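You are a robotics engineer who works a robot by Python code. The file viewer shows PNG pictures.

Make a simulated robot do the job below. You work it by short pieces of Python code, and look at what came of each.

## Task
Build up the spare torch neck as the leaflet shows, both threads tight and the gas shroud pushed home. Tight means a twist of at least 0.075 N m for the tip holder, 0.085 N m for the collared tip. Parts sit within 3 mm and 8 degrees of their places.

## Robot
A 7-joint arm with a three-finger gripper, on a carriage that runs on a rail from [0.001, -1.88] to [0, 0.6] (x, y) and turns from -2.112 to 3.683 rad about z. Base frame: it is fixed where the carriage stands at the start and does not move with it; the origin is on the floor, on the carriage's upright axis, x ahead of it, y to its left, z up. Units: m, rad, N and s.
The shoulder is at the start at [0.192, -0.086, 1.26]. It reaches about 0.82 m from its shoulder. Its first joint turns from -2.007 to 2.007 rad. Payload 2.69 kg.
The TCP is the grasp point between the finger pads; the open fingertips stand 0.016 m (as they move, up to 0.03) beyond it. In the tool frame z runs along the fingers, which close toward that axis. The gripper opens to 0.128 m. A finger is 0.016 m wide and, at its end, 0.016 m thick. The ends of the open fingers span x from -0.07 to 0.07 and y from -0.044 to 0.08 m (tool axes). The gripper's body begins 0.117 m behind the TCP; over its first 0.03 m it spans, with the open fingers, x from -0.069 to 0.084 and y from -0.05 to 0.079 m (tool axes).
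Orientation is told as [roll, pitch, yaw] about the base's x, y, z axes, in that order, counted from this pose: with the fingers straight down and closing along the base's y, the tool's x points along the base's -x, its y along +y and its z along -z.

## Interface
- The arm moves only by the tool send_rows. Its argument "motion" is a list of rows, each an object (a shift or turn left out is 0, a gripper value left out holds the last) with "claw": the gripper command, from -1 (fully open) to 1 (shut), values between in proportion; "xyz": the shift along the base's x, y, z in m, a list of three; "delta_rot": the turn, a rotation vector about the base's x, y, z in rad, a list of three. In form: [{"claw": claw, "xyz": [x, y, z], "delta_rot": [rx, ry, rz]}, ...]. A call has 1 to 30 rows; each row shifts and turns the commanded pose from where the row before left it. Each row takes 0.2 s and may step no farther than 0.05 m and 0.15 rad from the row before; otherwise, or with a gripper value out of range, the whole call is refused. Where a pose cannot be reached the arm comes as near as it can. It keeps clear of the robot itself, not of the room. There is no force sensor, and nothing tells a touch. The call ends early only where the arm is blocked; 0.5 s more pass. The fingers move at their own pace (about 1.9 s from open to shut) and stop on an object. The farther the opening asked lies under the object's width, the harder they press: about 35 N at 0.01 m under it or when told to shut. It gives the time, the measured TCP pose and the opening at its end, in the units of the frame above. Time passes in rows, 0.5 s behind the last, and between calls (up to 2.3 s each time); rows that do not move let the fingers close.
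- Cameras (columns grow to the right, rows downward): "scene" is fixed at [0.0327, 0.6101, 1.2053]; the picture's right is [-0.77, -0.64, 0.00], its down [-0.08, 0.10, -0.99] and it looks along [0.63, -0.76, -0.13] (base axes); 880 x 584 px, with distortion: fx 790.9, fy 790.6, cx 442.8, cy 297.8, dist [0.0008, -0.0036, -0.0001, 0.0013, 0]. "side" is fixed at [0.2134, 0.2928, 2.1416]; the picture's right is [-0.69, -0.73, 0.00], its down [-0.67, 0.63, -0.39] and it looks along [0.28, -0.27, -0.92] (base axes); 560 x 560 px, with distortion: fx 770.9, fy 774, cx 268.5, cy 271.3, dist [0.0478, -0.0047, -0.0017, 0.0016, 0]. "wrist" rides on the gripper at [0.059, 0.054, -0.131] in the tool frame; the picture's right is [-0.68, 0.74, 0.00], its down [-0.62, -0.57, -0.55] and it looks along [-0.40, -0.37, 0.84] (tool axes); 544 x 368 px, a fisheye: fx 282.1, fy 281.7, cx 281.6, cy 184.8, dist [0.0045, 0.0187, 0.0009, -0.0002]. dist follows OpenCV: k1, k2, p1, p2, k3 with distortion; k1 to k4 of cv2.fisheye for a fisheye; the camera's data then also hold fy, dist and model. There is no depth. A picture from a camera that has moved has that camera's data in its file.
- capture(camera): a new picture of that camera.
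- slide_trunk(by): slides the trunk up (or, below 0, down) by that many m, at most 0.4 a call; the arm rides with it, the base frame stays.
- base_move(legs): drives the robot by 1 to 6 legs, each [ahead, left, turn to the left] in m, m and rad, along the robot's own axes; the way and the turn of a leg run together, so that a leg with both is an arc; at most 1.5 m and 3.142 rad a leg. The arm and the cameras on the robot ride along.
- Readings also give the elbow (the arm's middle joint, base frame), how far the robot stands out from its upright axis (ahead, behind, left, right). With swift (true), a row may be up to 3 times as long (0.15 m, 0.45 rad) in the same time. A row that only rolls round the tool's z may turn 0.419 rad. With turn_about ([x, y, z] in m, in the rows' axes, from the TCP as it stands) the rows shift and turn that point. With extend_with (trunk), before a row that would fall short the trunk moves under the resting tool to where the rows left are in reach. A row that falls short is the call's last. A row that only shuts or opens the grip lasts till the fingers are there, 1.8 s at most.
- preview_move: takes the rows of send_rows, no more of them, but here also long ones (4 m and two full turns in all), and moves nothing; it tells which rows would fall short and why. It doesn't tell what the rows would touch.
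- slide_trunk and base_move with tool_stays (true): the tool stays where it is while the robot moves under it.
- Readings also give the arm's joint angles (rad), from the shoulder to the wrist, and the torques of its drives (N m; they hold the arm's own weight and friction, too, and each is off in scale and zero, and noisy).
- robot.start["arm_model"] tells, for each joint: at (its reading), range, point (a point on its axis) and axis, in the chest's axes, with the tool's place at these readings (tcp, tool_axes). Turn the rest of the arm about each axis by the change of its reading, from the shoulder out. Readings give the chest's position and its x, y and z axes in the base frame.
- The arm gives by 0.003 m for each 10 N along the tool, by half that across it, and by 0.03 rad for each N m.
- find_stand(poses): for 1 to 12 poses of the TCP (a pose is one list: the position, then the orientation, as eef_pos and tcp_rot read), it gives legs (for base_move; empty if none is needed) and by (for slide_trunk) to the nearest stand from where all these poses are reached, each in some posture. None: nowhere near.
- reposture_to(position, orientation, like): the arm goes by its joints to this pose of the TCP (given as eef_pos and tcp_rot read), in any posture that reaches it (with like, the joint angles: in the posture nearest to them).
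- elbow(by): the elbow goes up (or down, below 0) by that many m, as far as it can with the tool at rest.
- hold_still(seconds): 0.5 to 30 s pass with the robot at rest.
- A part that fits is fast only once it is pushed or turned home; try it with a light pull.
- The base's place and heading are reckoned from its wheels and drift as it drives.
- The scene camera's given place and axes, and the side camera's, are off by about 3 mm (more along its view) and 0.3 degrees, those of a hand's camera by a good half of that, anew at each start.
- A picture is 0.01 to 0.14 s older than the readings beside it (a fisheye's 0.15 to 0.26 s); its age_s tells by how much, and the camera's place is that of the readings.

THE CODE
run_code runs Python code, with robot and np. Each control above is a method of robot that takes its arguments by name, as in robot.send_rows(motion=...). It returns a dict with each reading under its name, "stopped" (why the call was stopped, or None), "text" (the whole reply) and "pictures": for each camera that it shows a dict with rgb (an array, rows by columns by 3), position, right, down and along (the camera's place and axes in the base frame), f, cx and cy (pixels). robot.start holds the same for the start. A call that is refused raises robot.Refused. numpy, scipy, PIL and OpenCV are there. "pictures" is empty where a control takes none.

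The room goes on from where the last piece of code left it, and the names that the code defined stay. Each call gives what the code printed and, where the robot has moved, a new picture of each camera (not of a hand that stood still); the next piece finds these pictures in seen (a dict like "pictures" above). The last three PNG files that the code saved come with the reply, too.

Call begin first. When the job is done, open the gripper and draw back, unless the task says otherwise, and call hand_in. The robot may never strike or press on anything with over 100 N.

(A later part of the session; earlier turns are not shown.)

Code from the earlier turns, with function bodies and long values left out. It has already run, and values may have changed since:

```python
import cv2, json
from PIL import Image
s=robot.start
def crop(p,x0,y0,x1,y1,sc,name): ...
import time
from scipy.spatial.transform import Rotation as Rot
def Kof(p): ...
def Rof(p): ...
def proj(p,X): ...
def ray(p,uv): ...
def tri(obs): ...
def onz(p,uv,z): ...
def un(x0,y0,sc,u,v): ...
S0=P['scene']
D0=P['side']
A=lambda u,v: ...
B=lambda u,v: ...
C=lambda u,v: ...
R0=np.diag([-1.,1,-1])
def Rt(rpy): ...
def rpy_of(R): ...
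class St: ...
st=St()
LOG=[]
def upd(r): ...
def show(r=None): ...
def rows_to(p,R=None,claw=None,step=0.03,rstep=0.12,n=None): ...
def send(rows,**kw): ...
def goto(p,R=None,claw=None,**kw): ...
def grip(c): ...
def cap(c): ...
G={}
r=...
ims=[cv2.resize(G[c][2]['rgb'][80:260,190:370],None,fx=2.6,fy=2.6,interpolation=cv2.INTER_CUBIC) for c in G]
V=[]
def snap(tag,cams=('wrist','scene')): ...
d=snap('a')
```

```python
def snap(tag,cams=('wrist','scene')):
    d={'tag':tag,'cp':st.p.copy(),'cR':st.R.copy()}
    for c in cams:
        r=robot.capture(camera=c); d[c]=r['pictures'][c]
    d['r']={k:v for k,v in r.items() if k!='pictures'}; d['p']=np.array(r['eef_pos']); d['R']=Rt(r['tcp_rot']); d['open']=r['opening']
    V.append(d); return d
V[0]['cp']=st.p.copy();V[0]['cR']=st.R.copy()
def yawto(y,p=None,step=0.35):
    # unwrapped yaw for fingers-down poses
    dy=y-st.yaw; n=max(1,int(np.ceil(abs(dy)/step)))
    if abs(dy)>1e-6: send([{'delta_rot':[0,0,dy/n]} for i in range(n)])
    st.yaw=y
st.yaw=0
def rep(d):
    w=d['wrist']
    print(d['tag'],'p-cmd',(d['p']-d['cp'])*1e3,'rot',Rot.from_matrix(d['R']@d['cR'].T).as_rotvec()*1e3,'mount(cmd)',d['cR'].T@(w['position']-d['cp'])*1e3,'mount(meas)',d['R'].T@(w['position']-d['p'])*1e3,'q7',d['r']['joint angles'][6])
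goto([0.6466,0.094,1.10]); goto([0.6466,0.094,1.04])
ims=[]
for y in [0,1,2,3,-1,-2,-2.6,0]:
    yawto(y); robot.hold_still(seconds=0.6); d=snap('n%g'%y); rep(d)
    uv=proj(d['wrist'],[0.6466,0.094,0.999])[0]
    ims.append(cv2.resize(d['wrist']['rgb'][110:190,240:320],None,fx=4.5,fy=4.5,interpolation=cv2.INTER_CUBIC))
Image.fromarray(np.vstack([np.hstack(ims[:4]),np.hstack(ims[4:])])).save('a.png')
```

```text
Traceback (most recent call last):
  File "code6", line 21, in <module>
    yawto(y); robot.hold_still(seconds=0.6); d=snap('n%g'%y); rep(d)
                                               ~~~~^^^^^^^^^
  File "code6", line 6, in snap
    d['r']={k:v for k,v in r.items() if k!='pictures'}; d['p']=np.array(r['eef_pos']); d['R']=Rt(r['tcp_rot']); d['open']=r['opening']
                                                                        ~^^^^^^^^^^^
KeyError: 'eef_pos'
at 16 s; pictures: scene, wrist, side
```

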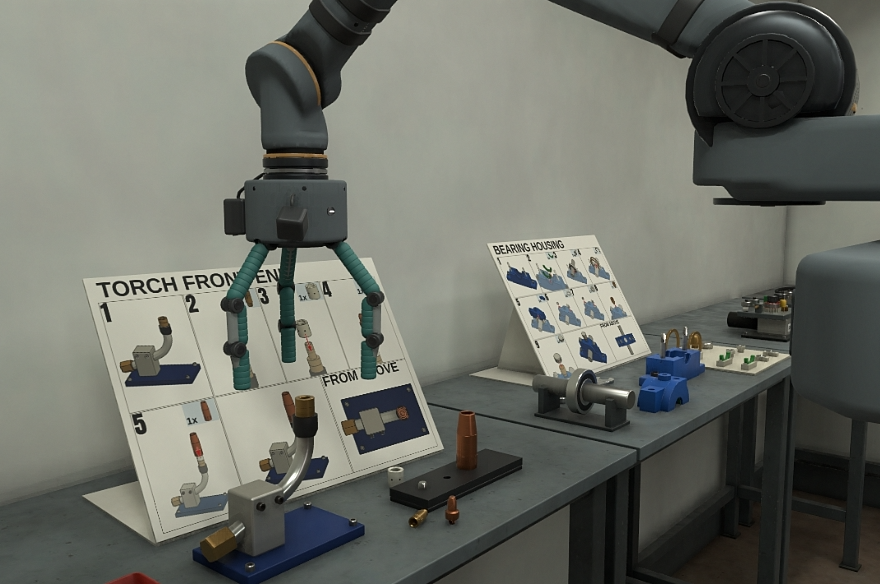

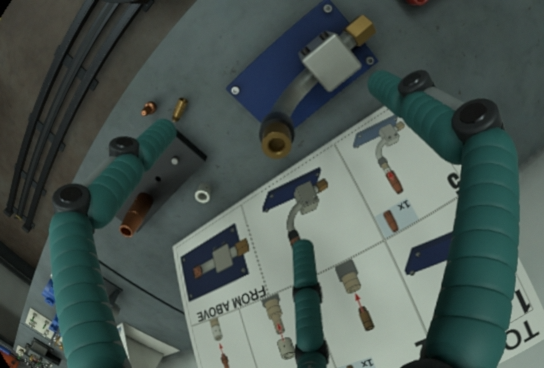

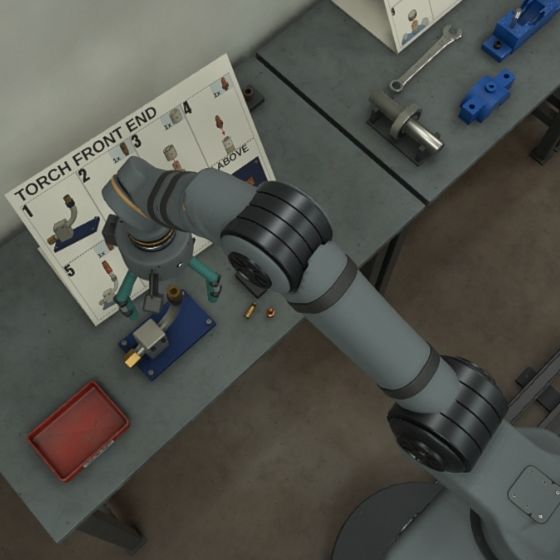

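```python
def hold(t=0.6): return upd(robot.hold_still(seconds=t))
def snap(tag,cams=('wrist','scene'),t=0.8):
    r=hold(t)
    d={'tag':tag,'cp':st.p.copy(),'cR':st.R.copy()}
    for c in cams: d[c]=robot.capture(camera=c)['pictures'][c]
    d['r']={k:v for k,v in r.items() if k!='pictures'}; d['p']=np.array(r['eef_pos']); d['R']=Rt(r['tcp_rot']); d['open']=r['opening']
    V.append(d); return d
V.clear()
ims=[]
for y in [0,1,2,3,-1,-2,-2.6,0]:
    yawto(y); d=snap('n%g'%y); rep(d)
    ims.append(cv2.resize(d['wrist']['rgb'][100:180,240:320],None,fx=4.5,fy=4.5,interpolation=cv2.INTER_CUBIC))
Image.fromarray(np.vstack([np.hstack(ims[:4]),np.hstack(ims[4:])])).save('a.png')
```

```text
n0 p-cmd [-0.3  1.2 -0.1] rot [-1.001  -1.9995 -1.001 ] mount(cmd) [  59.2   52.6 -129.9] mount(meas) [  58.6913   51.2109 -130.1689] q7 -0.08
n1 p-cmd [-0.7  1.5 -0.1] rot [ 0.2977 -1.3825 -5.0005] mount(cmd) [  58.9429   54.9669 -130.6   ] mount(meas) [  59.9632   53.1368 -130.8132] q7 -1.042
n2 p-cmd [-0.5  1.2  0.2] rot [ 1.164  -4.9644 -2.9975] mount(cmd) [  59.2408   54.3858 -130.5   ] mount(meas) [  60.8333   53.5968 -130.5088] q7 -2.021
n3 p-cmd [-0.9 -1.4 -0.7] rot [ 3.8165 -1.5602 -2.998 ] mount(cmd) [  56.8626   55.9353 -130.4   ] mount(meas) [  57.8501   53.7248 -131.2582] q7 -3.007
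n-1 p-cmd [-0.3 -1.2 -0.9] rot [ 3.8441 -2.2853 -0.004 ] mount(cmd) [  58.6161   51.7789 -130.3   ] mount(meas) [  59.7261   53.2036 -130.869 ] q7 0.874
n-2 p-cmd [-1.3 -0.9  0.3] rot [-2.5723 -3.2223  1.002 ] mount(cmd) [  57.0596   53.0682 -131.6   ] mount(meas) [  58.2338   54.4592 -131.1415] q7 1.833
n-2.6 p-cmd [-0.6 -0.7 -0.6] rot [-2.0576 -2.4013 -2.0015] mount(cmd) [  56.5823   54.3457 -131.6   ] mount(meas) [  57.6974   54.3364 -131.98  ] q7 2.4
n0 p-cmd [-0.3  0.1 -0.3] rot [ 5.9955 -3.009  -2.991 ] mount(cmd) [  59.8   51.9 -132.2] mount(meas) [  59.2574   52.4164 -132.3663] q7 -0.086
at 32 s; pictures: scene, wrist, side, a.png
```

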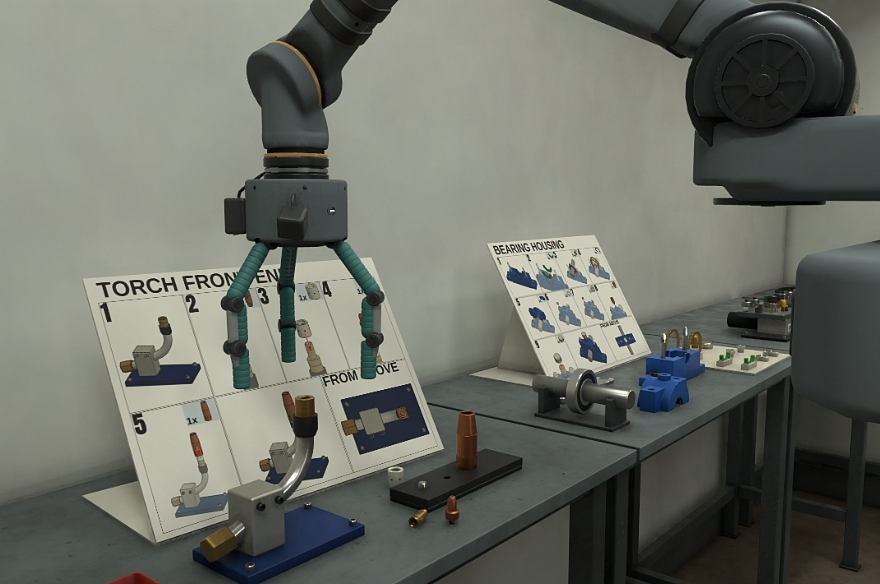

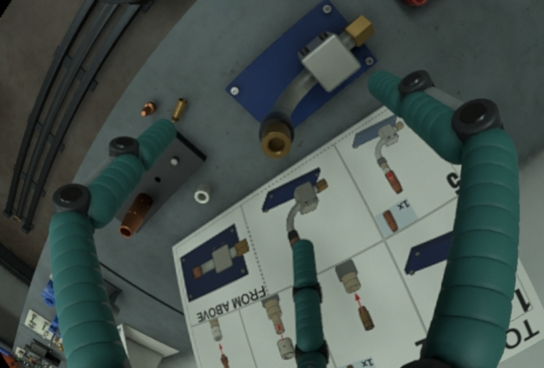

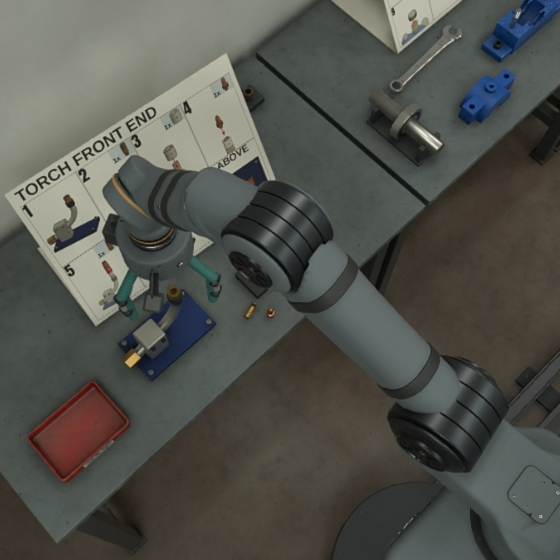

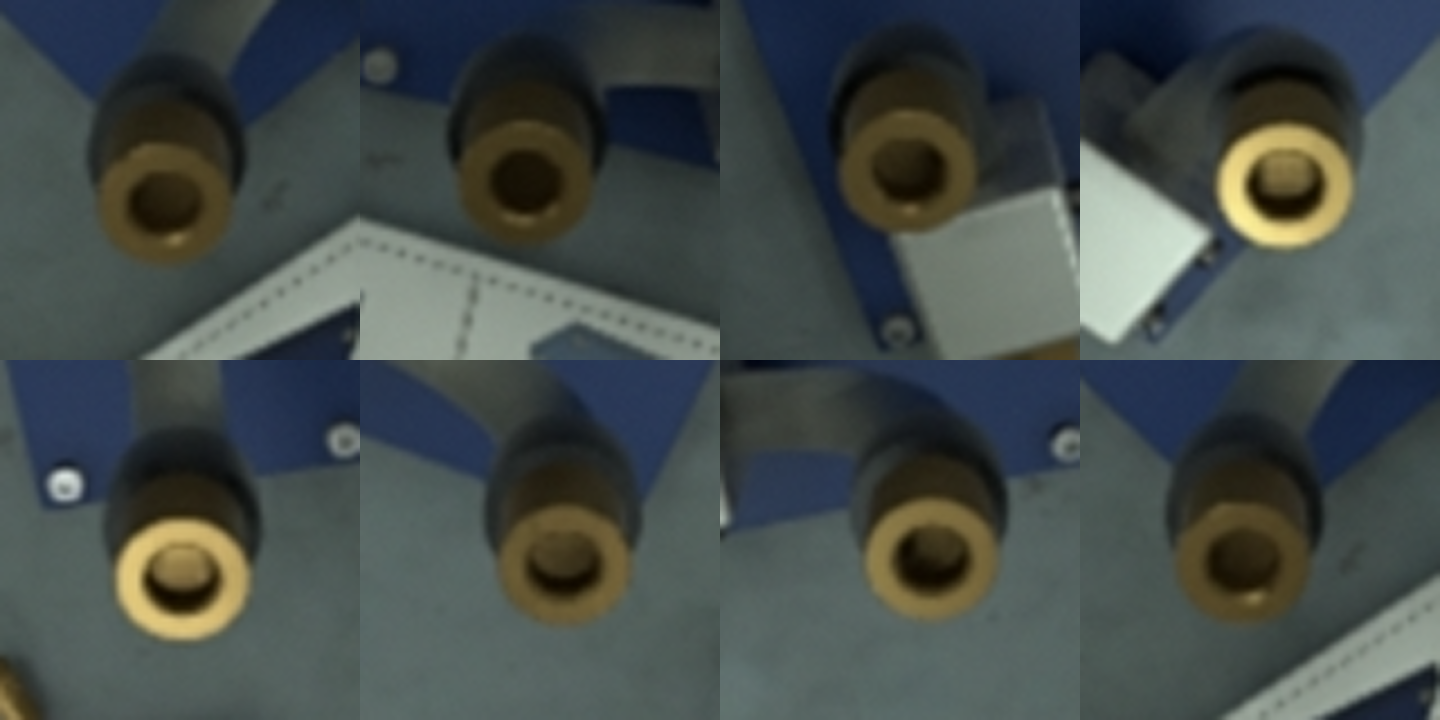

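```python
grip(0)
goto([0.60,0.02,1.06]); goto([0.570,-0.010,1.0]); goto([0.570,-0.010,0.935])
ims=[]
for y in [0,1.4,2.8,-1.3,-2.6]:
    yawto(y); d=snap('h%g'%y); rep(d)
    ims.append(cv2.resize(d['wrist']['rgb'][60:180,215:335],None,fx=4,fy=4,interpolation=cv2.INTER_CUBIC))
yawto(0)
ims.append(ims[0]*0)
Image.fromarray(np.vstack([np.hstack(ims[:3]),np.hstack(ims[3:])])).save('a.png')
```

```text
h0 p-cmd [-0.1 -0.2 -1.4] rot [ 1.     -0.0005 -1.    ] mount(cmd) [  59.1   53.  -130.6] mount(meas) [  59.0532   53.2729 -131.9468] q7 -0.096
h1.4 p-cmd [ 0.3  0.3 -1.3] rot [-2.4873 -2.6102 -4.997 ] mount(cmd) [  59.9227   55.0156 -130.5   ] mount(meas) [  60.8084   54.5629 -131.8429] q7 -1.408
h2.8 p-cmd [ 0.1  0.3 -1.5] rot [-2.4162  5.1149 -4.992 ] mount(cmd) [  57.7188   53.9839 -130.5   ] mount(meas) [  57.4674   54.5393 -132.0138] q7 -2.768
h-1.3 p-cmd [ 0.5 -0.2 -1.3] rot [ 4.3892 -0.8571 -0.004 ] mount(cmd) [  57.9583   53.6592 -131.3   ] mount(meas) [  58.8147   53.4956 -132.2591] q7 1.117
h-2.6 p-cmd [ 0.1  0.2 -1.6] rot [ 2.2297  0.1685 -4.999 ] mount(cmd) [  56.6164   54.483  -131.1   ] mount(meas) [  56.8326   54.0546 -132.7516] q7 2.344
at 49 s; pictures: scene, wrist, side, a.png
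```

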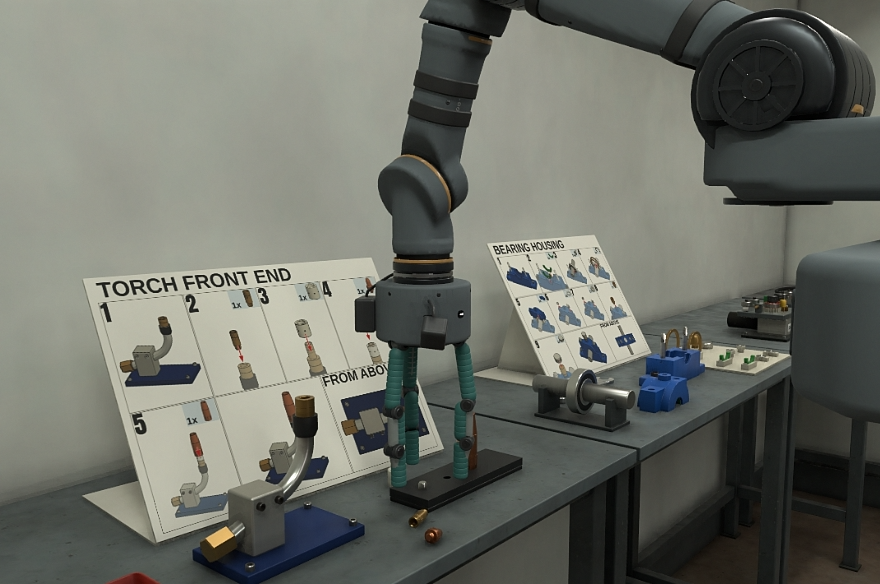

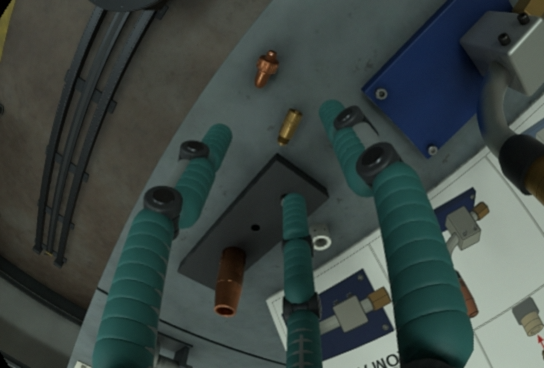

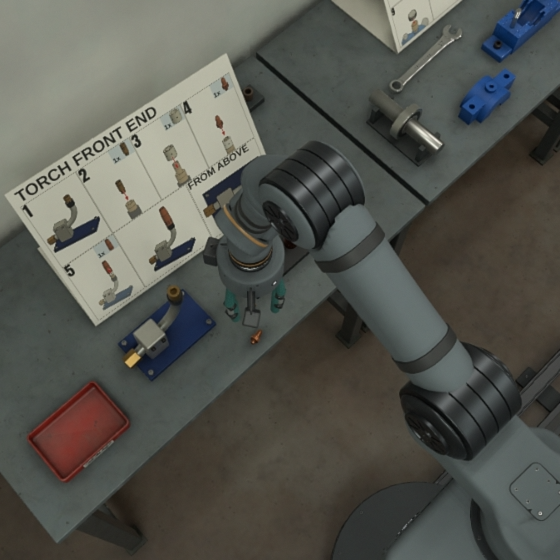

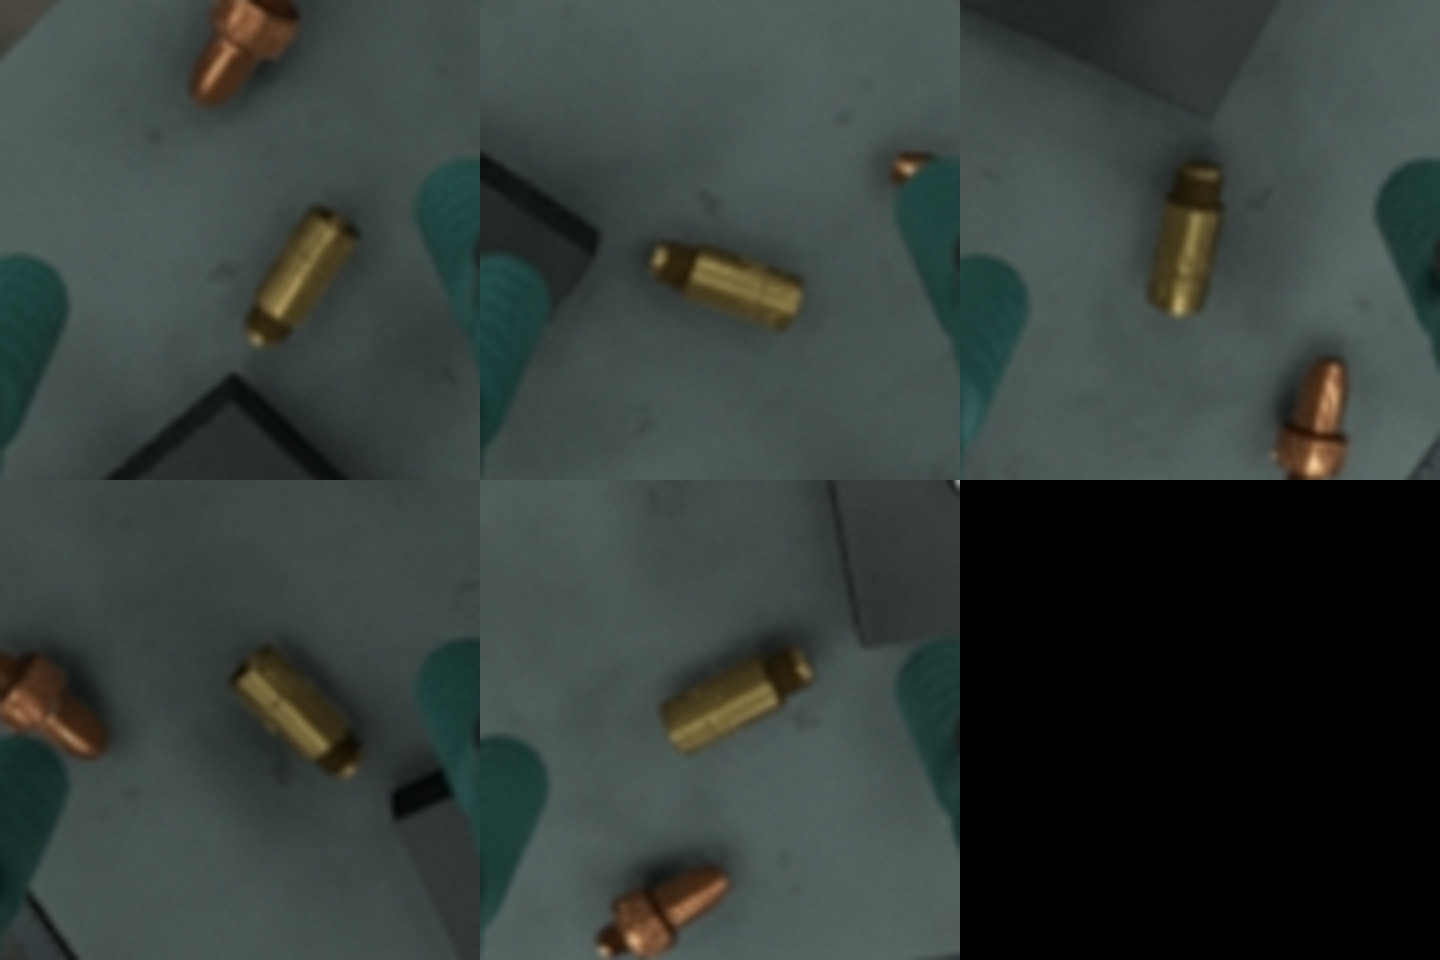

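```python
ims=[cv2.resize(p['rgb'][440:560,380:490],None,fx=3.2,fy=3.2,interpolation=cv2.INTER_CUBIC) for p in [S0,G[0][1],V[0]['scene'],V[4]['scene'],V[7]['scene'],V[8]['scene'],V[10]['scene'],V[12]['scene']]]
Image.fromarray(np.vstack([np.hstack(ims[:4]),np.hstack(ims[4:])])).save('a.png')
for l in LOG[-22:]: print(l['time_s'],l['eef_pos'],l['tcp_rot'],l['opening'],l['chest position'],l['joint torques'])
```

```text
24.6 [0.6463, 0.093, 1.0391] [0.004, 0.002, -1.008] 0.1276 [0.0009, 0.0001, 1.2787] [0.28, 0.09, -15.0, -3.35, -0.11, -0.06, -0.07]
25.4 [0.6463, 0.0928, 1.0391] [0.004, 0.002, -1.0] 0.1276 [0.0009, -0.0001, 1.2787] [0.32, 0.25, -15.0, -3.49, 0.05, 0.06, -0.02]
26.5 [0.6456, 0.0929, 1.0397] [0.002, -0.002, -2.006] 0.1276 [0.0011, -0.0, 1.2787] [0.05, 1.06, -15.15, -3.7, -0.05, 0.0, -0.02]
27.3 [0.6453, 0.0931, 1.0403] [0.004, -0.001, -1.999] 0.1276 [0.001, -0.0001, 1.2787] [0.16, 0.16, -14.8, -3.53, -0.02, 0.07, -0.03]
28.0 [0.6459, 0.0929, 1.0394] [0.0, 0.0, -2.606] 0.1276 [0.0009, -0.0001, 1.2787] [0.11, 0.26, -15.34, -3.65, -0.15, 0.03, -0.07]
28.8 [0.646, 0.0933, 1.0394] [0.003, 0.001, -2.602] 0.1276 [0.0009, -0.0002, 1.2787] [0.34, 0.39, -15.09, -3.52, -0.01, 0.05, -0.05]
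30.9 [0.6465, 0.0937, 1.0396] [0.004, -0.002, 0.006] 0.1276 [0.001, -0.0004, 1.2787] [0.11, 0.13, -14.99, -3.55, 0.16, 0.1, 0.0]
31.7 [0.6463, 0.0941, 1.0397] [0.006, -0.003, -0.003] 0.1276 [0.0009, -0.0001, 1.2787] [0.32, 0.3, -15.0, -3.48, 0.04, 0.09, -0.01]
32.8 [0.6464, 0.0941, 1.0396] [0.006, -0.003, -0.003] 0.0636 [0.0009, -0.0001, 1.2787] [0.22, 0.19, -14.71, -3.78, 0.06, 0.08, 0.02]
34.0 [0.5996, 0.0207, 1.058] [0.001, 0.0, -0.001] 0.0636 [0.001, 0.0012, 1.2796] [0.04, 0.65, -12.85, -3.44, -0.06, 0.16, 0.03]
35.0 [0.5714, -0.011, 1.0007] [0.003, 0.0, -0.003] 0.0636 [0.0003, -0.0005, 1.2795] [0.3, 0.28, -12.09, -2.43, -0.04, 0.04, 0.01]
36.1 [0.5702, -0.01, 0.9332] [0.001, 0.001, -0.001] 0.0636 [0.0003, -0.0001, 1.2795] [0.26, 0.33, -13.32, -1.6, 0.15, 0.02, -0.01]
36.9 [0.5699, -0.0102, 0.9336] [0.001, 0.0, -0.001] 0.0636 [0.0002, -0.0001, 1.2795] [0.29, 0.42, -13.14, -1.96, -0.01, 0.12, -0.03]
38.1 [0.5705, -0.0099, 0.9337] [-0.002, 0.002, 1.403] 0.0636 [0.0001, -0.0003, 1.2795] [0.09, 0.56, -13.23, -1.92, 0.17, 0.13, -0.01]
38.9 [0.5703, -0.0097, 0.9337] [-0.003, 0.002, 1.395] 0.0636 [0.0001, -0.0001, 1.2795] [0.22, 0.36, -13.32, -2.02, 0.04, 0.07, 0.0]
40.2 [0.57, -0.0098, 0.9334] [0.006, -0.005, 2.803] 0.0636 [0.0001, -0.0001, 1.2795] [0.47, 0.07, -13.31, -2.13, 0.1, 0.03, 0.02]
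41.0 [0.5701, -0.0097, 0.9335] [0.004, -0.004, 2.795] 0.0636 [0.0001, -0.0001, 1.2795] [0.14, 0.37, -13.69, -2.22, -0.02, 0.09, 0.02]
43.7 [0.5704, -0.0101, 0.9336] [0.002, 0.005, -1.307] 0.0636 [0.0001, 0.0013, 1.2796] [-0.17, 0.2, -13.56, -1.99, -0.11, -0.06, 0.03]
44.5 [0.5705, -0.0102, 0.9337] [0.002, 0.004, -1.3] 0.0636 [0.0001, 0.0011, 1.2796] [0.47, 0.26, -13.22, -2.16, 0.01, 0.05, -0.04]
45.9 [0.5699, -0.0098, 0.9335] [0.0, 0.001, -2.604] 0.0636 [0.0001, 0.0011, 1.2796] [0.35, 0.15, -13.44, -2.23, 0.11, 0.05, 0.01]
46.7 [0.5701, -0.0098, 0.9334] [-0.002, 0.001, -2.605] 0.0636 [0.0001, 0.0011, 1.2796] [0.42, 0.31, -13.64, -2.0, 0.03, 0.05, -0.03]
48.6 [0.5696, -0.0095, 0.9348] [-0.002, -0.005, 0.003] 0.0636 [0.0001, 0.0008, 1.2796] [0.45, 0.38, -13.15, -1.88, 0.14, 0.19, -0.07]
at 49 s; pictures: a.png
```

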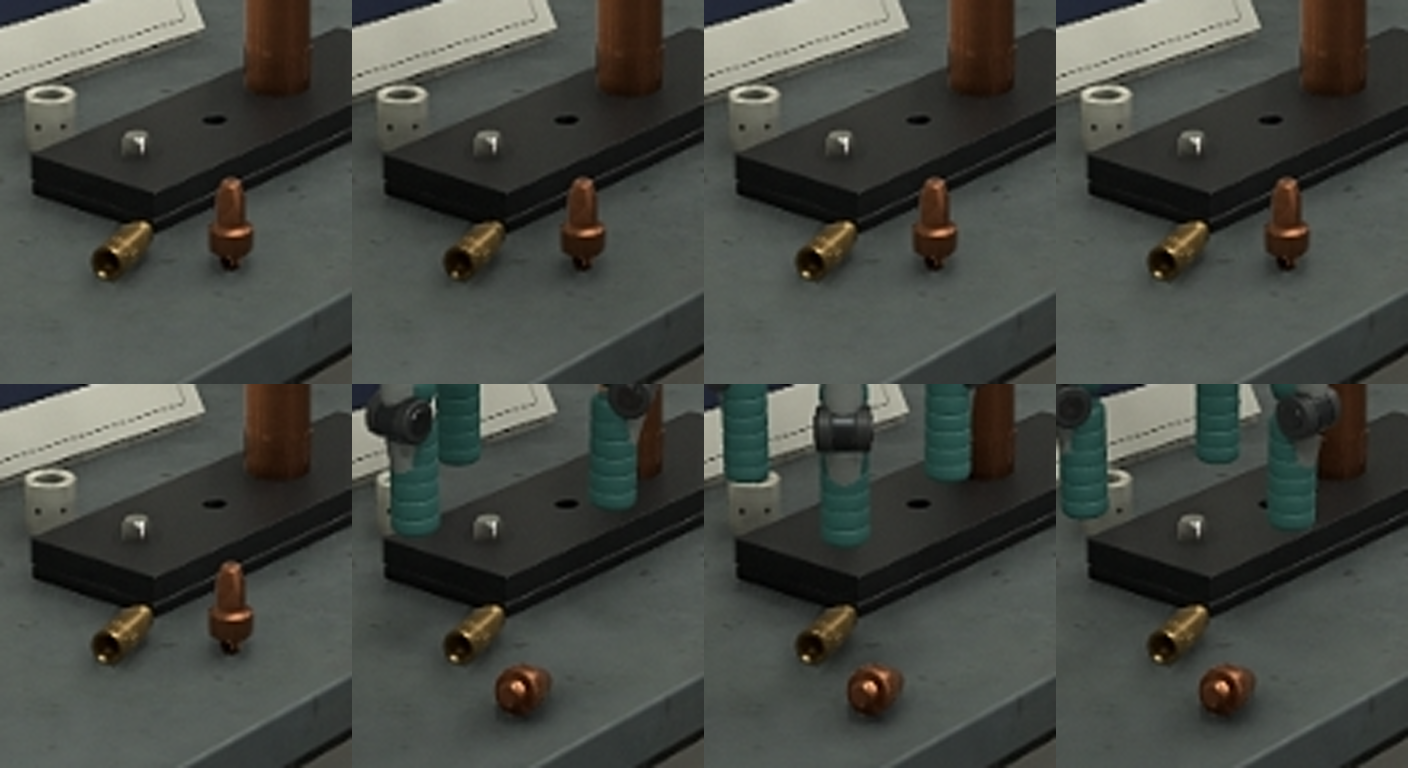

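```python
import os,pickle
LC=np.array([[0.8947,0.1962,1.1119],[0.8603,-0.2193,1.1113],[0.7449,0.21,0.8537],[0.7102,-0.2068,0.8541]])
def gray(p): 
    return cv2.cvtColor(p['rgb'],cv2.COLOR_RGB2GRAY).astype(np.float32)
def fingermask(p):
    h=cv2.cvtColor(p['rgb'],cv2.COLOR_RGB2HSV)
    m=((h[...,0]>70)&(h[...,0]<98)&(h[...,1]>95)).astype(np.uint8)
    m=cv2.morphologyEx(m,cv2.MORPH_OPEN,np.ones((3,3)))
    return cv2.dilate(m,np.ones((7,7)))
def rect(p,o,ex,ey,nx,ny,res):
    gx,gy=np.meshgrid(np.arange(nx)*res,np.arange(ny)*res)
    X=o+gx[...,None]*ex+gy[...,None]*ey
    X=X.reshape(-1,3); uv=proj(p,X).reshape(ny,nx,2).astype(np.float32)
    front=((X-p['position'])@p['along']).reshape(ny,nx)>0.02
    im=cv2.remap(gray(p),uv[...,0],uv[...,1],cv2.INTER_CUBIC)
    m=cv2.remap((1-fingermask(p)).astype(np.float32),uv[...,0],uv[...,1],cv2.INTER_LINEAR,borderValue=0)
    return im,(m>0.99)&front
ex=LC[1]-LC[0];ex/=np.linalg.norm(ex); ey=LC[2]-LC[0];ey-=ex*(ey@ex);ey/=np.linalg.norm(ey)
PL={'leaf':(LC[0],ex,ey,525,380,0.0008),'table':(np.array([0.72,0.25,0.85]),np.array([0,-1.,0]),np.array([-1.,0,0]),660,270,0.0008)}
views=[d['wrist'] for d in V]+[S0,D0]
RC={k:[rect(p,*PL[k]) for p in views] for k in PL}
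a=np.vstack([np.hstack([RC['leaf'][i][0]*RC['leaf'][i][1] for i in ii]) for ii in ([0,1,2],[4,8,9],[11,13,14])])
Image.fromarray(np.clip(a,0,255).astype(np.uint8)).save('a.png')
a=np.vstack([np.hstack([RC['table'][i][0]*RC['table'][i][1] for i in ii]) for ii in ([0,2],[4,8],[10,12],[13,14])])
Image.fromarray(np.clip(a*1.8,0,255).astype(np.uint8)).save('b.png')
```

```text
at 49 s; pictures: a.png, b.png
```

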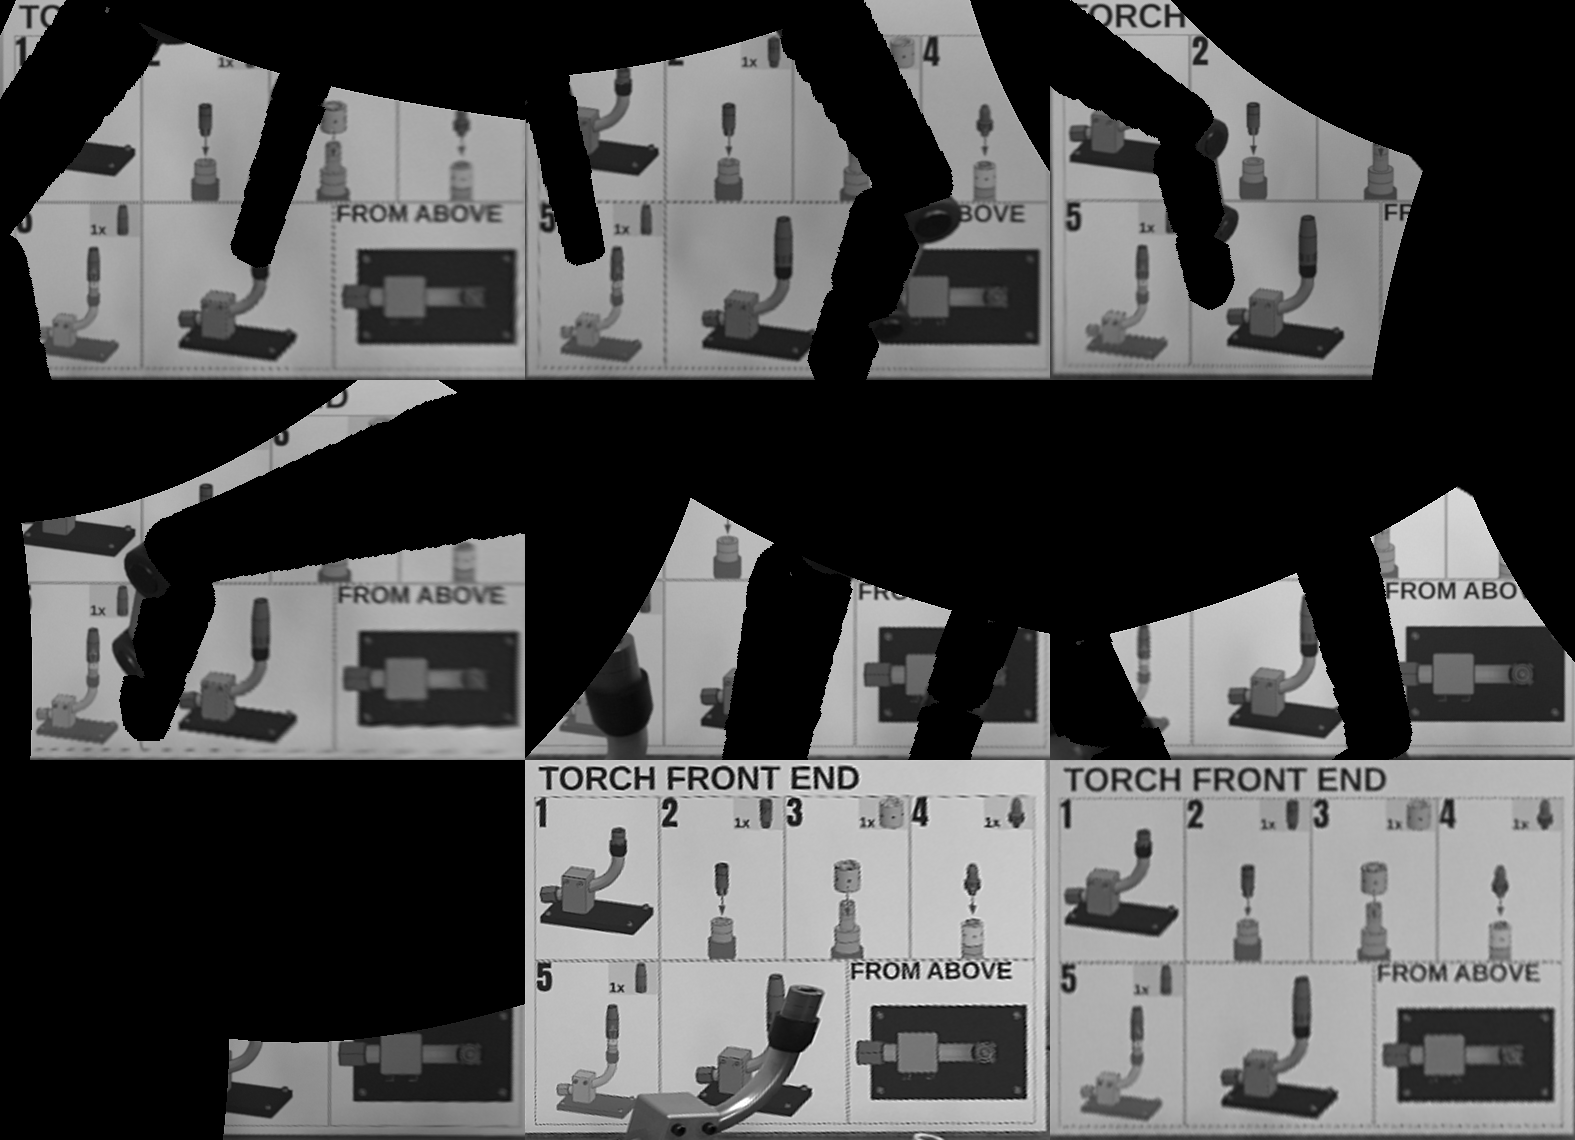

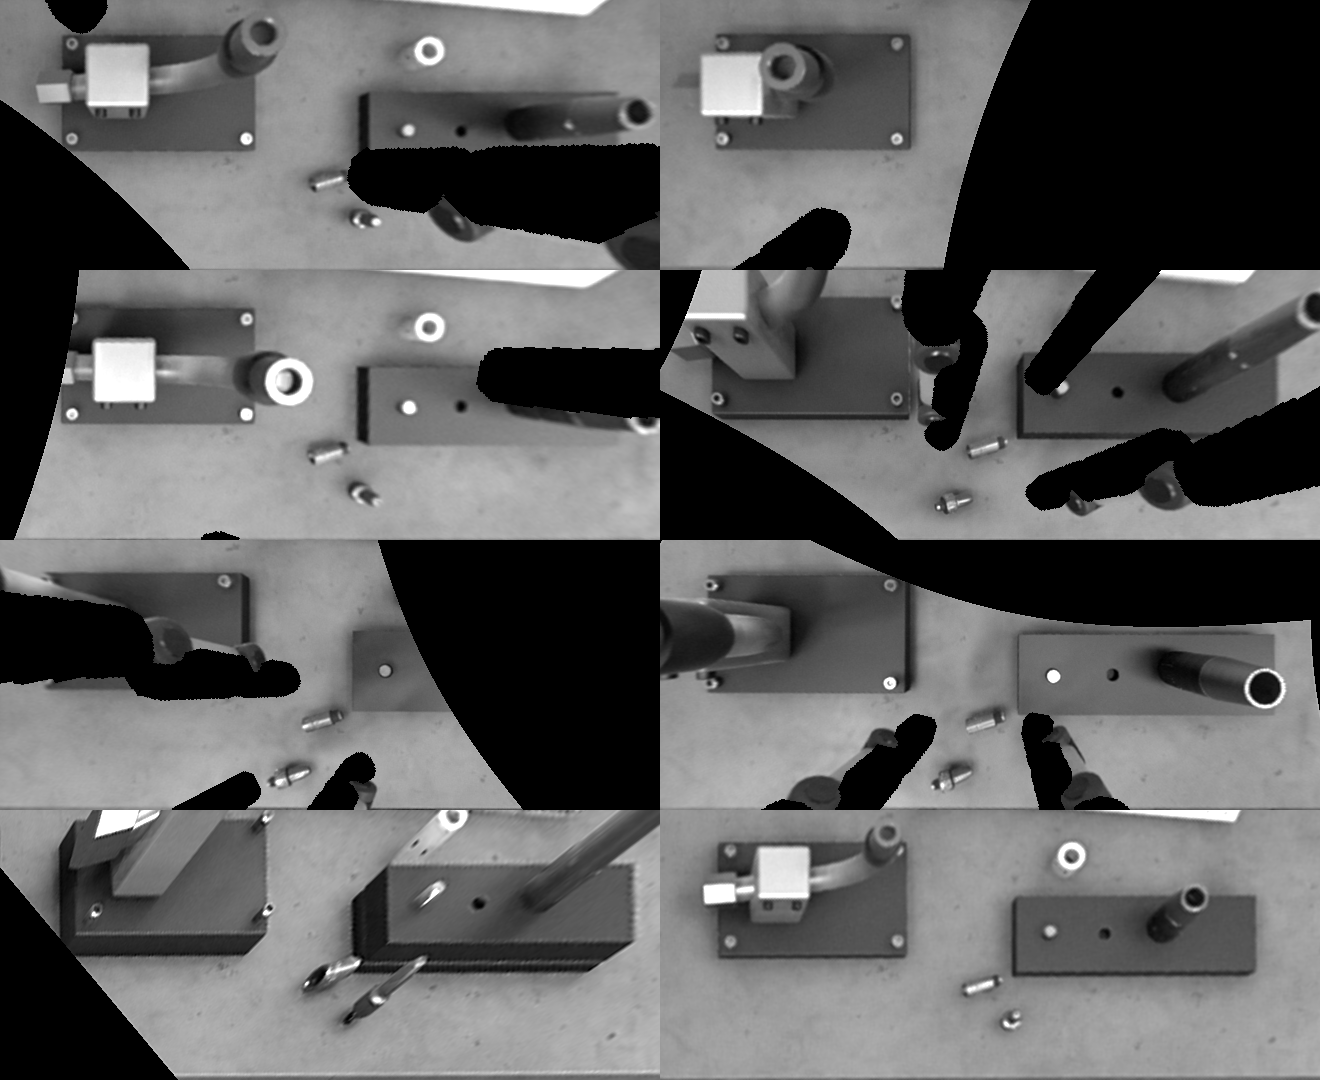

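```python
goto([0.570,-0.010,1.01],step=0.02); goto([0.625,-0.09,1.01],step=0.02); 
ims=[]
for y in [0,1.4,2.6,-1.3,-2.6]:
    yawto(y); d=snap('b%g'%y); rep(d)
    ims.append(cv2.resize(d['wrist']['rgb'][20:220,180:380],None,fx=2.4,fy=2.4,interpolation=cv2.INTER_CUBIC))
yawto(0)
ims.append(ims[0]*0)
Image.fromarray(np.vstack([np.hstack(ims[:3]),np.hstack(ims[3:])])).save('a.png')
```

```text
b0 p-cmd [-0.2  0.1 -0.7] rot [-1.008 -3.998 -4.002] mount(cmd) [  59.1   52.2 -131. ] mount(meas) [  58.5807   51.732  -131.9872] q7 -0.36
b1.4 p-cmd [-1.4 -0.7  0.9] rot [ 1.4511 -3.3007 -6.003 ] mount(cmd) [  59.9567   55.2127 -131.    ] mount(meas) [  59.0913   53.206  -130.3786] q7 -1.703
b2.6 p-cmd [-1.1 -0.5  1. ] rot [ 0.338  -1.3732 -4.9995] mount(cmd) [  59.4556   55.9589 -131.8   ] mount(meas) [  60.5453   54.5312 -130.7941] q7 -2.873
b-1.3 p-cmd [-1.6 -0.4  0.9] rot [-1.6611 -1.4969 -1.999 ] mount(cmd) [  58.2632   52.1871 -131.9   ] mount(meas) [  58.0661   53.8504 -131.0626] q7 0.871
b-2.6 p-cmd [0.5 0.6 0.5] rot [ 1.0262  4.1167 -1.0045] mount(cmd) [  57.954    54.5874 -129.5   ] mount(meas) [  56.8838   54.3988 -129.335 ] q7 2.096
at 64 s; pictures: scene, wrist, side, a.png
```

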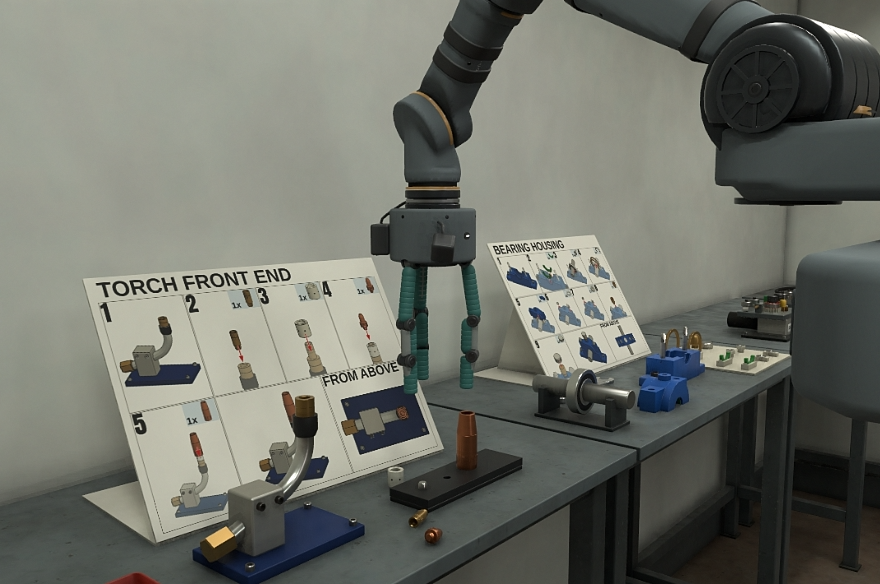

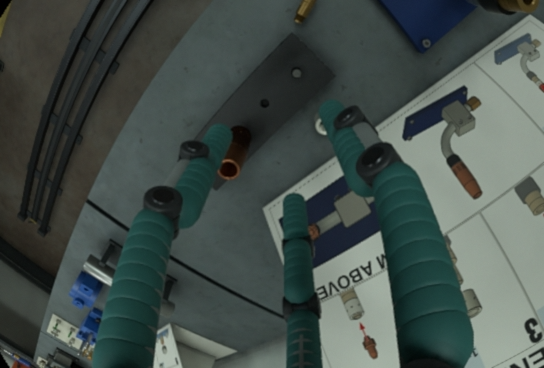

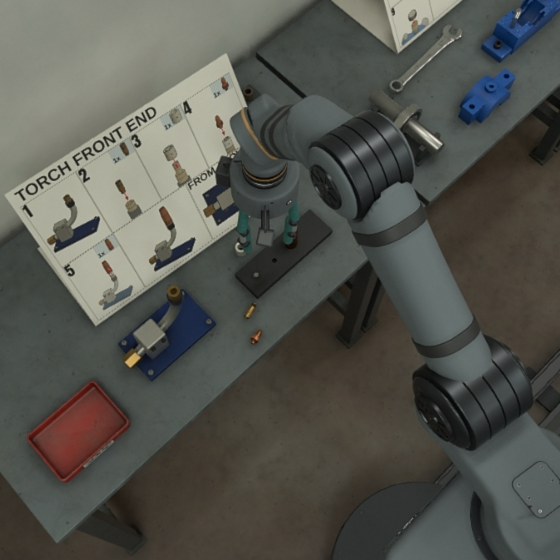

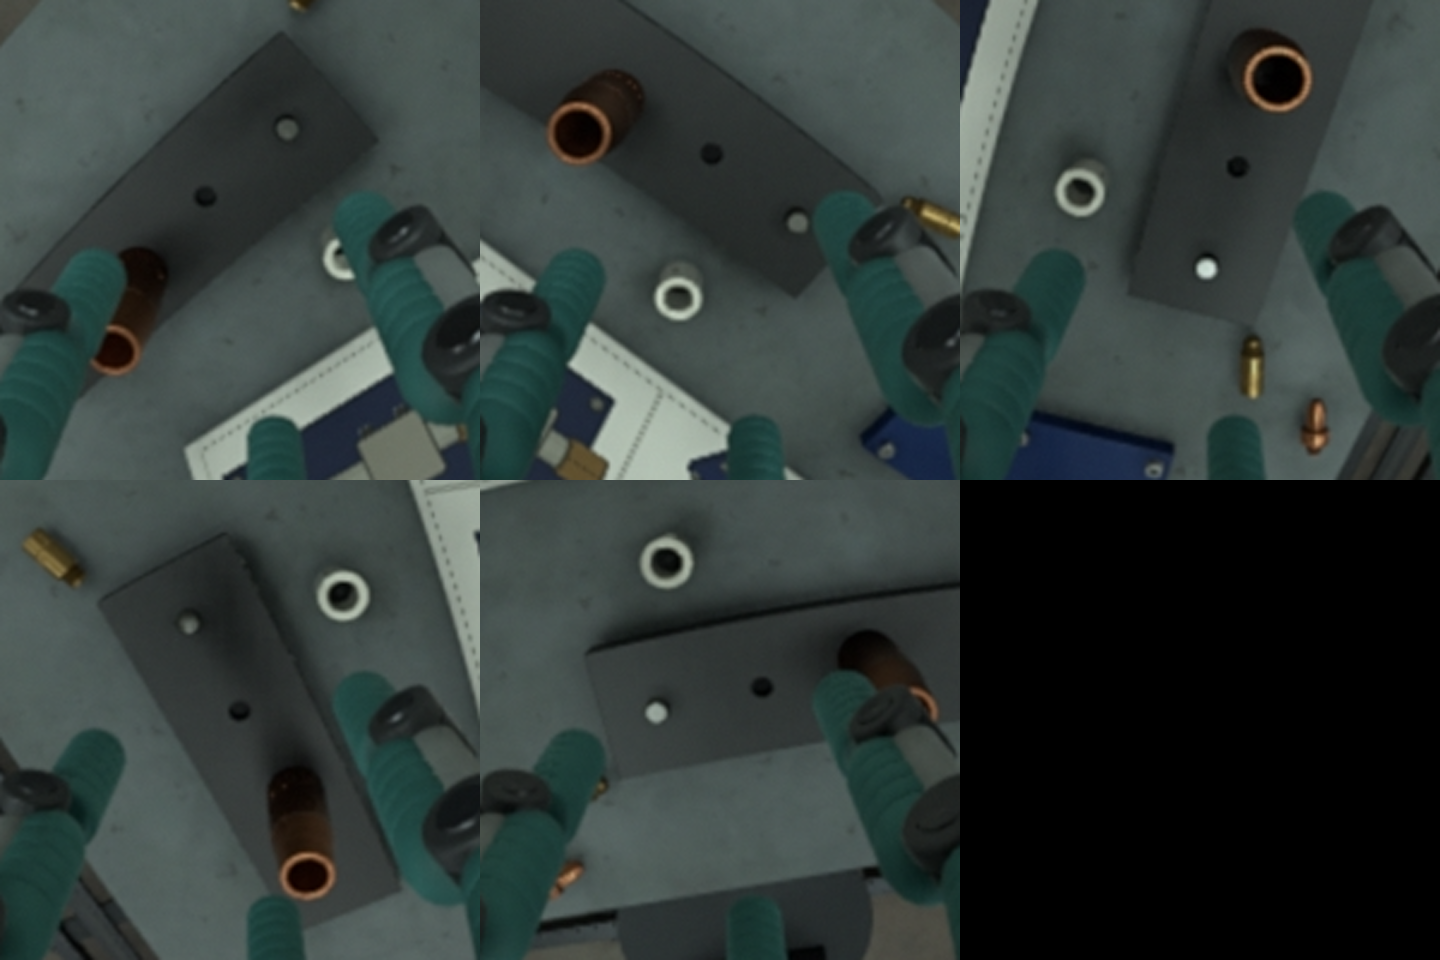

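```python
from scipy.ndimage import map_coordinates, gaussian_filter
from scipy.optimize import minimize
from scipy.sparse import lil_matrix
def prep(p):
    if '_g' not in p:
        p['_g']=gray(p); p['_m']=fingermask(p); p['_c']=p['rgb'].astype(np.float32)
    return p
def patch(p,X,ex,ey,h,res):
    prep(p)
    g=np.arange(-h,h+1)*res; gx,gy=np.meshgrid(g,g)
    Y=(X+gx[...,None]*ex+gy[...,None]*ey).reshape(-1,3)
    if ((Y-p['position'])@p['along']).min()<0.03: return None,None
    uv=proj(p,Y).reshape(2*h+1,2*h+1,2).astype(np.float32)
    im=cv2.remap(p['_g'],uv[...,0],uv[...,1],cv2.INTER_CUBIC)
    m=cv2.remap((1-p['_m']).astype(np.float32),uv[...,0],uv[...,1],cv2.INTER_LINEAR,borderValue=0)>0.99
    return im,m
def match(p,F,srch=7,thr=0.9):
    h=F['h']; im,m=patch(p,F['X'],F['ex'],F['ey'],h+srch,F['res'])
    if im is None or m.mean()<0.5: return None
    im=gaussian_filter(im,0.8)
    c=cv2.matchTemplate(im,F['T'],cv2.TM_CCOEFF_NORMED); j,i=np.unravel_index(c.argmax(),c.shape)
    if c[j,i]<thr or not(0<i<2*srch and 0<j<2*srch) or not m[j:j+2*h+1,i:i+2*h+1].all(): return None
    n=c[j-1:j+2,i-1:i+2]; g=np.array([n[1,2]-n[1,0],n[2,1]-n[0,1]])/2
    H=np.array([[n[1,2]-2*n[1,1]+n[1,0],(n[2,2]-n[2,0]-n[0,2]+n[0,0])/4],[0,n[2,1]-2*n[1,1]+n[0,1]]]);H[1,0]=H[0,1]
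    o=-np.linalg.solve(H,g)
    if np.abs(o).max()>1: return None
    return proj(p,F['X']+(i+o[0]-srch)*F['res']*F['ex']+(j+o[1]-srch)*F['res']*F['ey'])[0]
FE={}
ref=RC['leaf'][14][0]
cs=cv2.goodFeaturesToTrack(gaussian_filter(ref,1.0),110,0.02,14,blockSize=13).reshape(-1,2)
for k,(u,v) in enumerate(cs):
    if not(14<u<510 and 14<v<364): continue
    X=LC[0]+u*.0008*ex+v*.0008*ey
    T,m=patch(D0,X,ex,ey,12,.0008)
    FE['L%d'%k]=dict(X=X,ex=ex,ey=ey,h=12,res=.0008,T=gaussian_filter(T,0.5))
def ringscore(p,X,radii,n=48,dr=None):
    prep(p); a=np.linspace(0,2*np.pi,n,endpoint=False); e=np.c_[np.cos(a),np.sin(a),0*a]
    dr=dr or 0.6*np.linalg.norm(X-p['position'])/p['f']; sc=0
    for r in radii:
        uv=proj(p,np.vstack([X+e*(r-dr),X+e*(r+dr)]))
        v=np.stack([map_coordinates(p['_c'][...,c],[uv[:,1],uv[:,0]],order=1) for c in range(3)],1)
        sc+=np.sqrt(np.linalg.norm(v[:n]-v[n:],axis=1)+2).mean()
    return sc
def findring(p,X,radii,srch=0.004):
    prep(p); X=np.array(X,float)
    if (X-p['position'])@p['along']<0.05: return None
    uv=proj(p,X)[0]; H,W=p['_g'].shape; rp=int(max(radii)*p['f']/np.linalg.norm(X-p['position']))+3
    if not(rp+4<uv[0]<W-rp-4 and rp+4<uv[1]<H-rp-4): return None
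    if p['_m'][int(uv[1])-rp:int(uv[1])+rp,int(uv[0])-rp:int(uv[0])+rp].any(): return None
    g=np.linspace(-srch,srch,11); best=max((ringscore(p,X+[a,b,0],radii,24),a,b) for a in g for b in g)
    r=minimize(lambda z:-ringscore(p,X+[z[0]*1e-3,z[1]*1e-3,0],radii),[best[1]*1e3,best[2]*1e3],method='Nelder-Mead',options=dict(xatol=.02,fatol=1e-3,initial_simplex=np.array([[0,0],[.4,0],[0,.4]])+[best[1]*1e3,best[2]*1e3]))
    return proj(p,X+[r.x[0]*1e-3,r.x[1]*1e-3,0])[0],-r.fun/len(radii)
RG={'neck':([0.6466,0.0939,0.999],[0.010,0.0055]),'shroud':([0.6223,-0.1455,0.936],[0.0088,0.0068]),'diff':([0.6765,-0.0723,0.8705],[0.0098,0.0057]),
'peg':([0.617,-0.0548,0.8736],[0.004]),'hole':([0.6173,-0.1002,0.8659],[0.0038]),
'b1':([0.6106,0.0637,0.8675],[0.0043]),'b2':([0.682,0.0637,0.8675],[0.0043]),'b3':([0.6106,0.195,0.8675],[0.0043]),'b4':([0.682,0.195,0.8675],[0.0043])}
t0=time.time()
views=[d['wrist'] for d in V]+[S0,D0]
OB=[]
for i,p in enumerate(views):
    for k,F in FE.items():
        uv=match(p,F)
        if uv is not None: OB.append((i,k,uv))
    for k,(X,rr) in RG.items():
        o=findring(p,X,rr)
        if o is not None: OB.append((i,k,o[0]))
print(time.time()-t0,len(OB),[sum(o[0]==i for o in OB) for i in range(len(views))])
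def tile(ims,nc):
    ims=list(ims)
    while len(ims)%nc: ims.append(ims[0]*0)
    return np.vstack([np.hstack(ims[i:i+nc]) for i in range(0,len(ims),nc)])
def zoom(p,uv,h,sc):
    M=np.array([[1/sc,0,uv[0]-h],[0,1/sc,uv[1]-h]]); n=int(2*h*sc)
    return cv2.warpAffine(p['rgb'],M,(n,n),flags=cv2.INTER_CUBIC|cv2.WARP_INVERSE_MAP)
ims=[]
for i,k,uv in OB:
    if k in RG:
        z=zoom(views[i],uv,16,3.5); cv2.drawMarker(z,(56,56),(255,0,0),cv2.MARKER_CROSS,8); cv2.putText(z,f'{i}{k}',(2,12),0,.45,(255,255,0)); ims.append(z)
Image.fromarray(tile(ims,13)).save('a.png')
```

```text
9.823443174362183 540 [13, 36, 34, 24, 12, 7, 10, 8, 14, 6, 16, 7, 6, 22, 34, 51, 13, 19, 102, 106]
at 64 s; pictures: a.png
```

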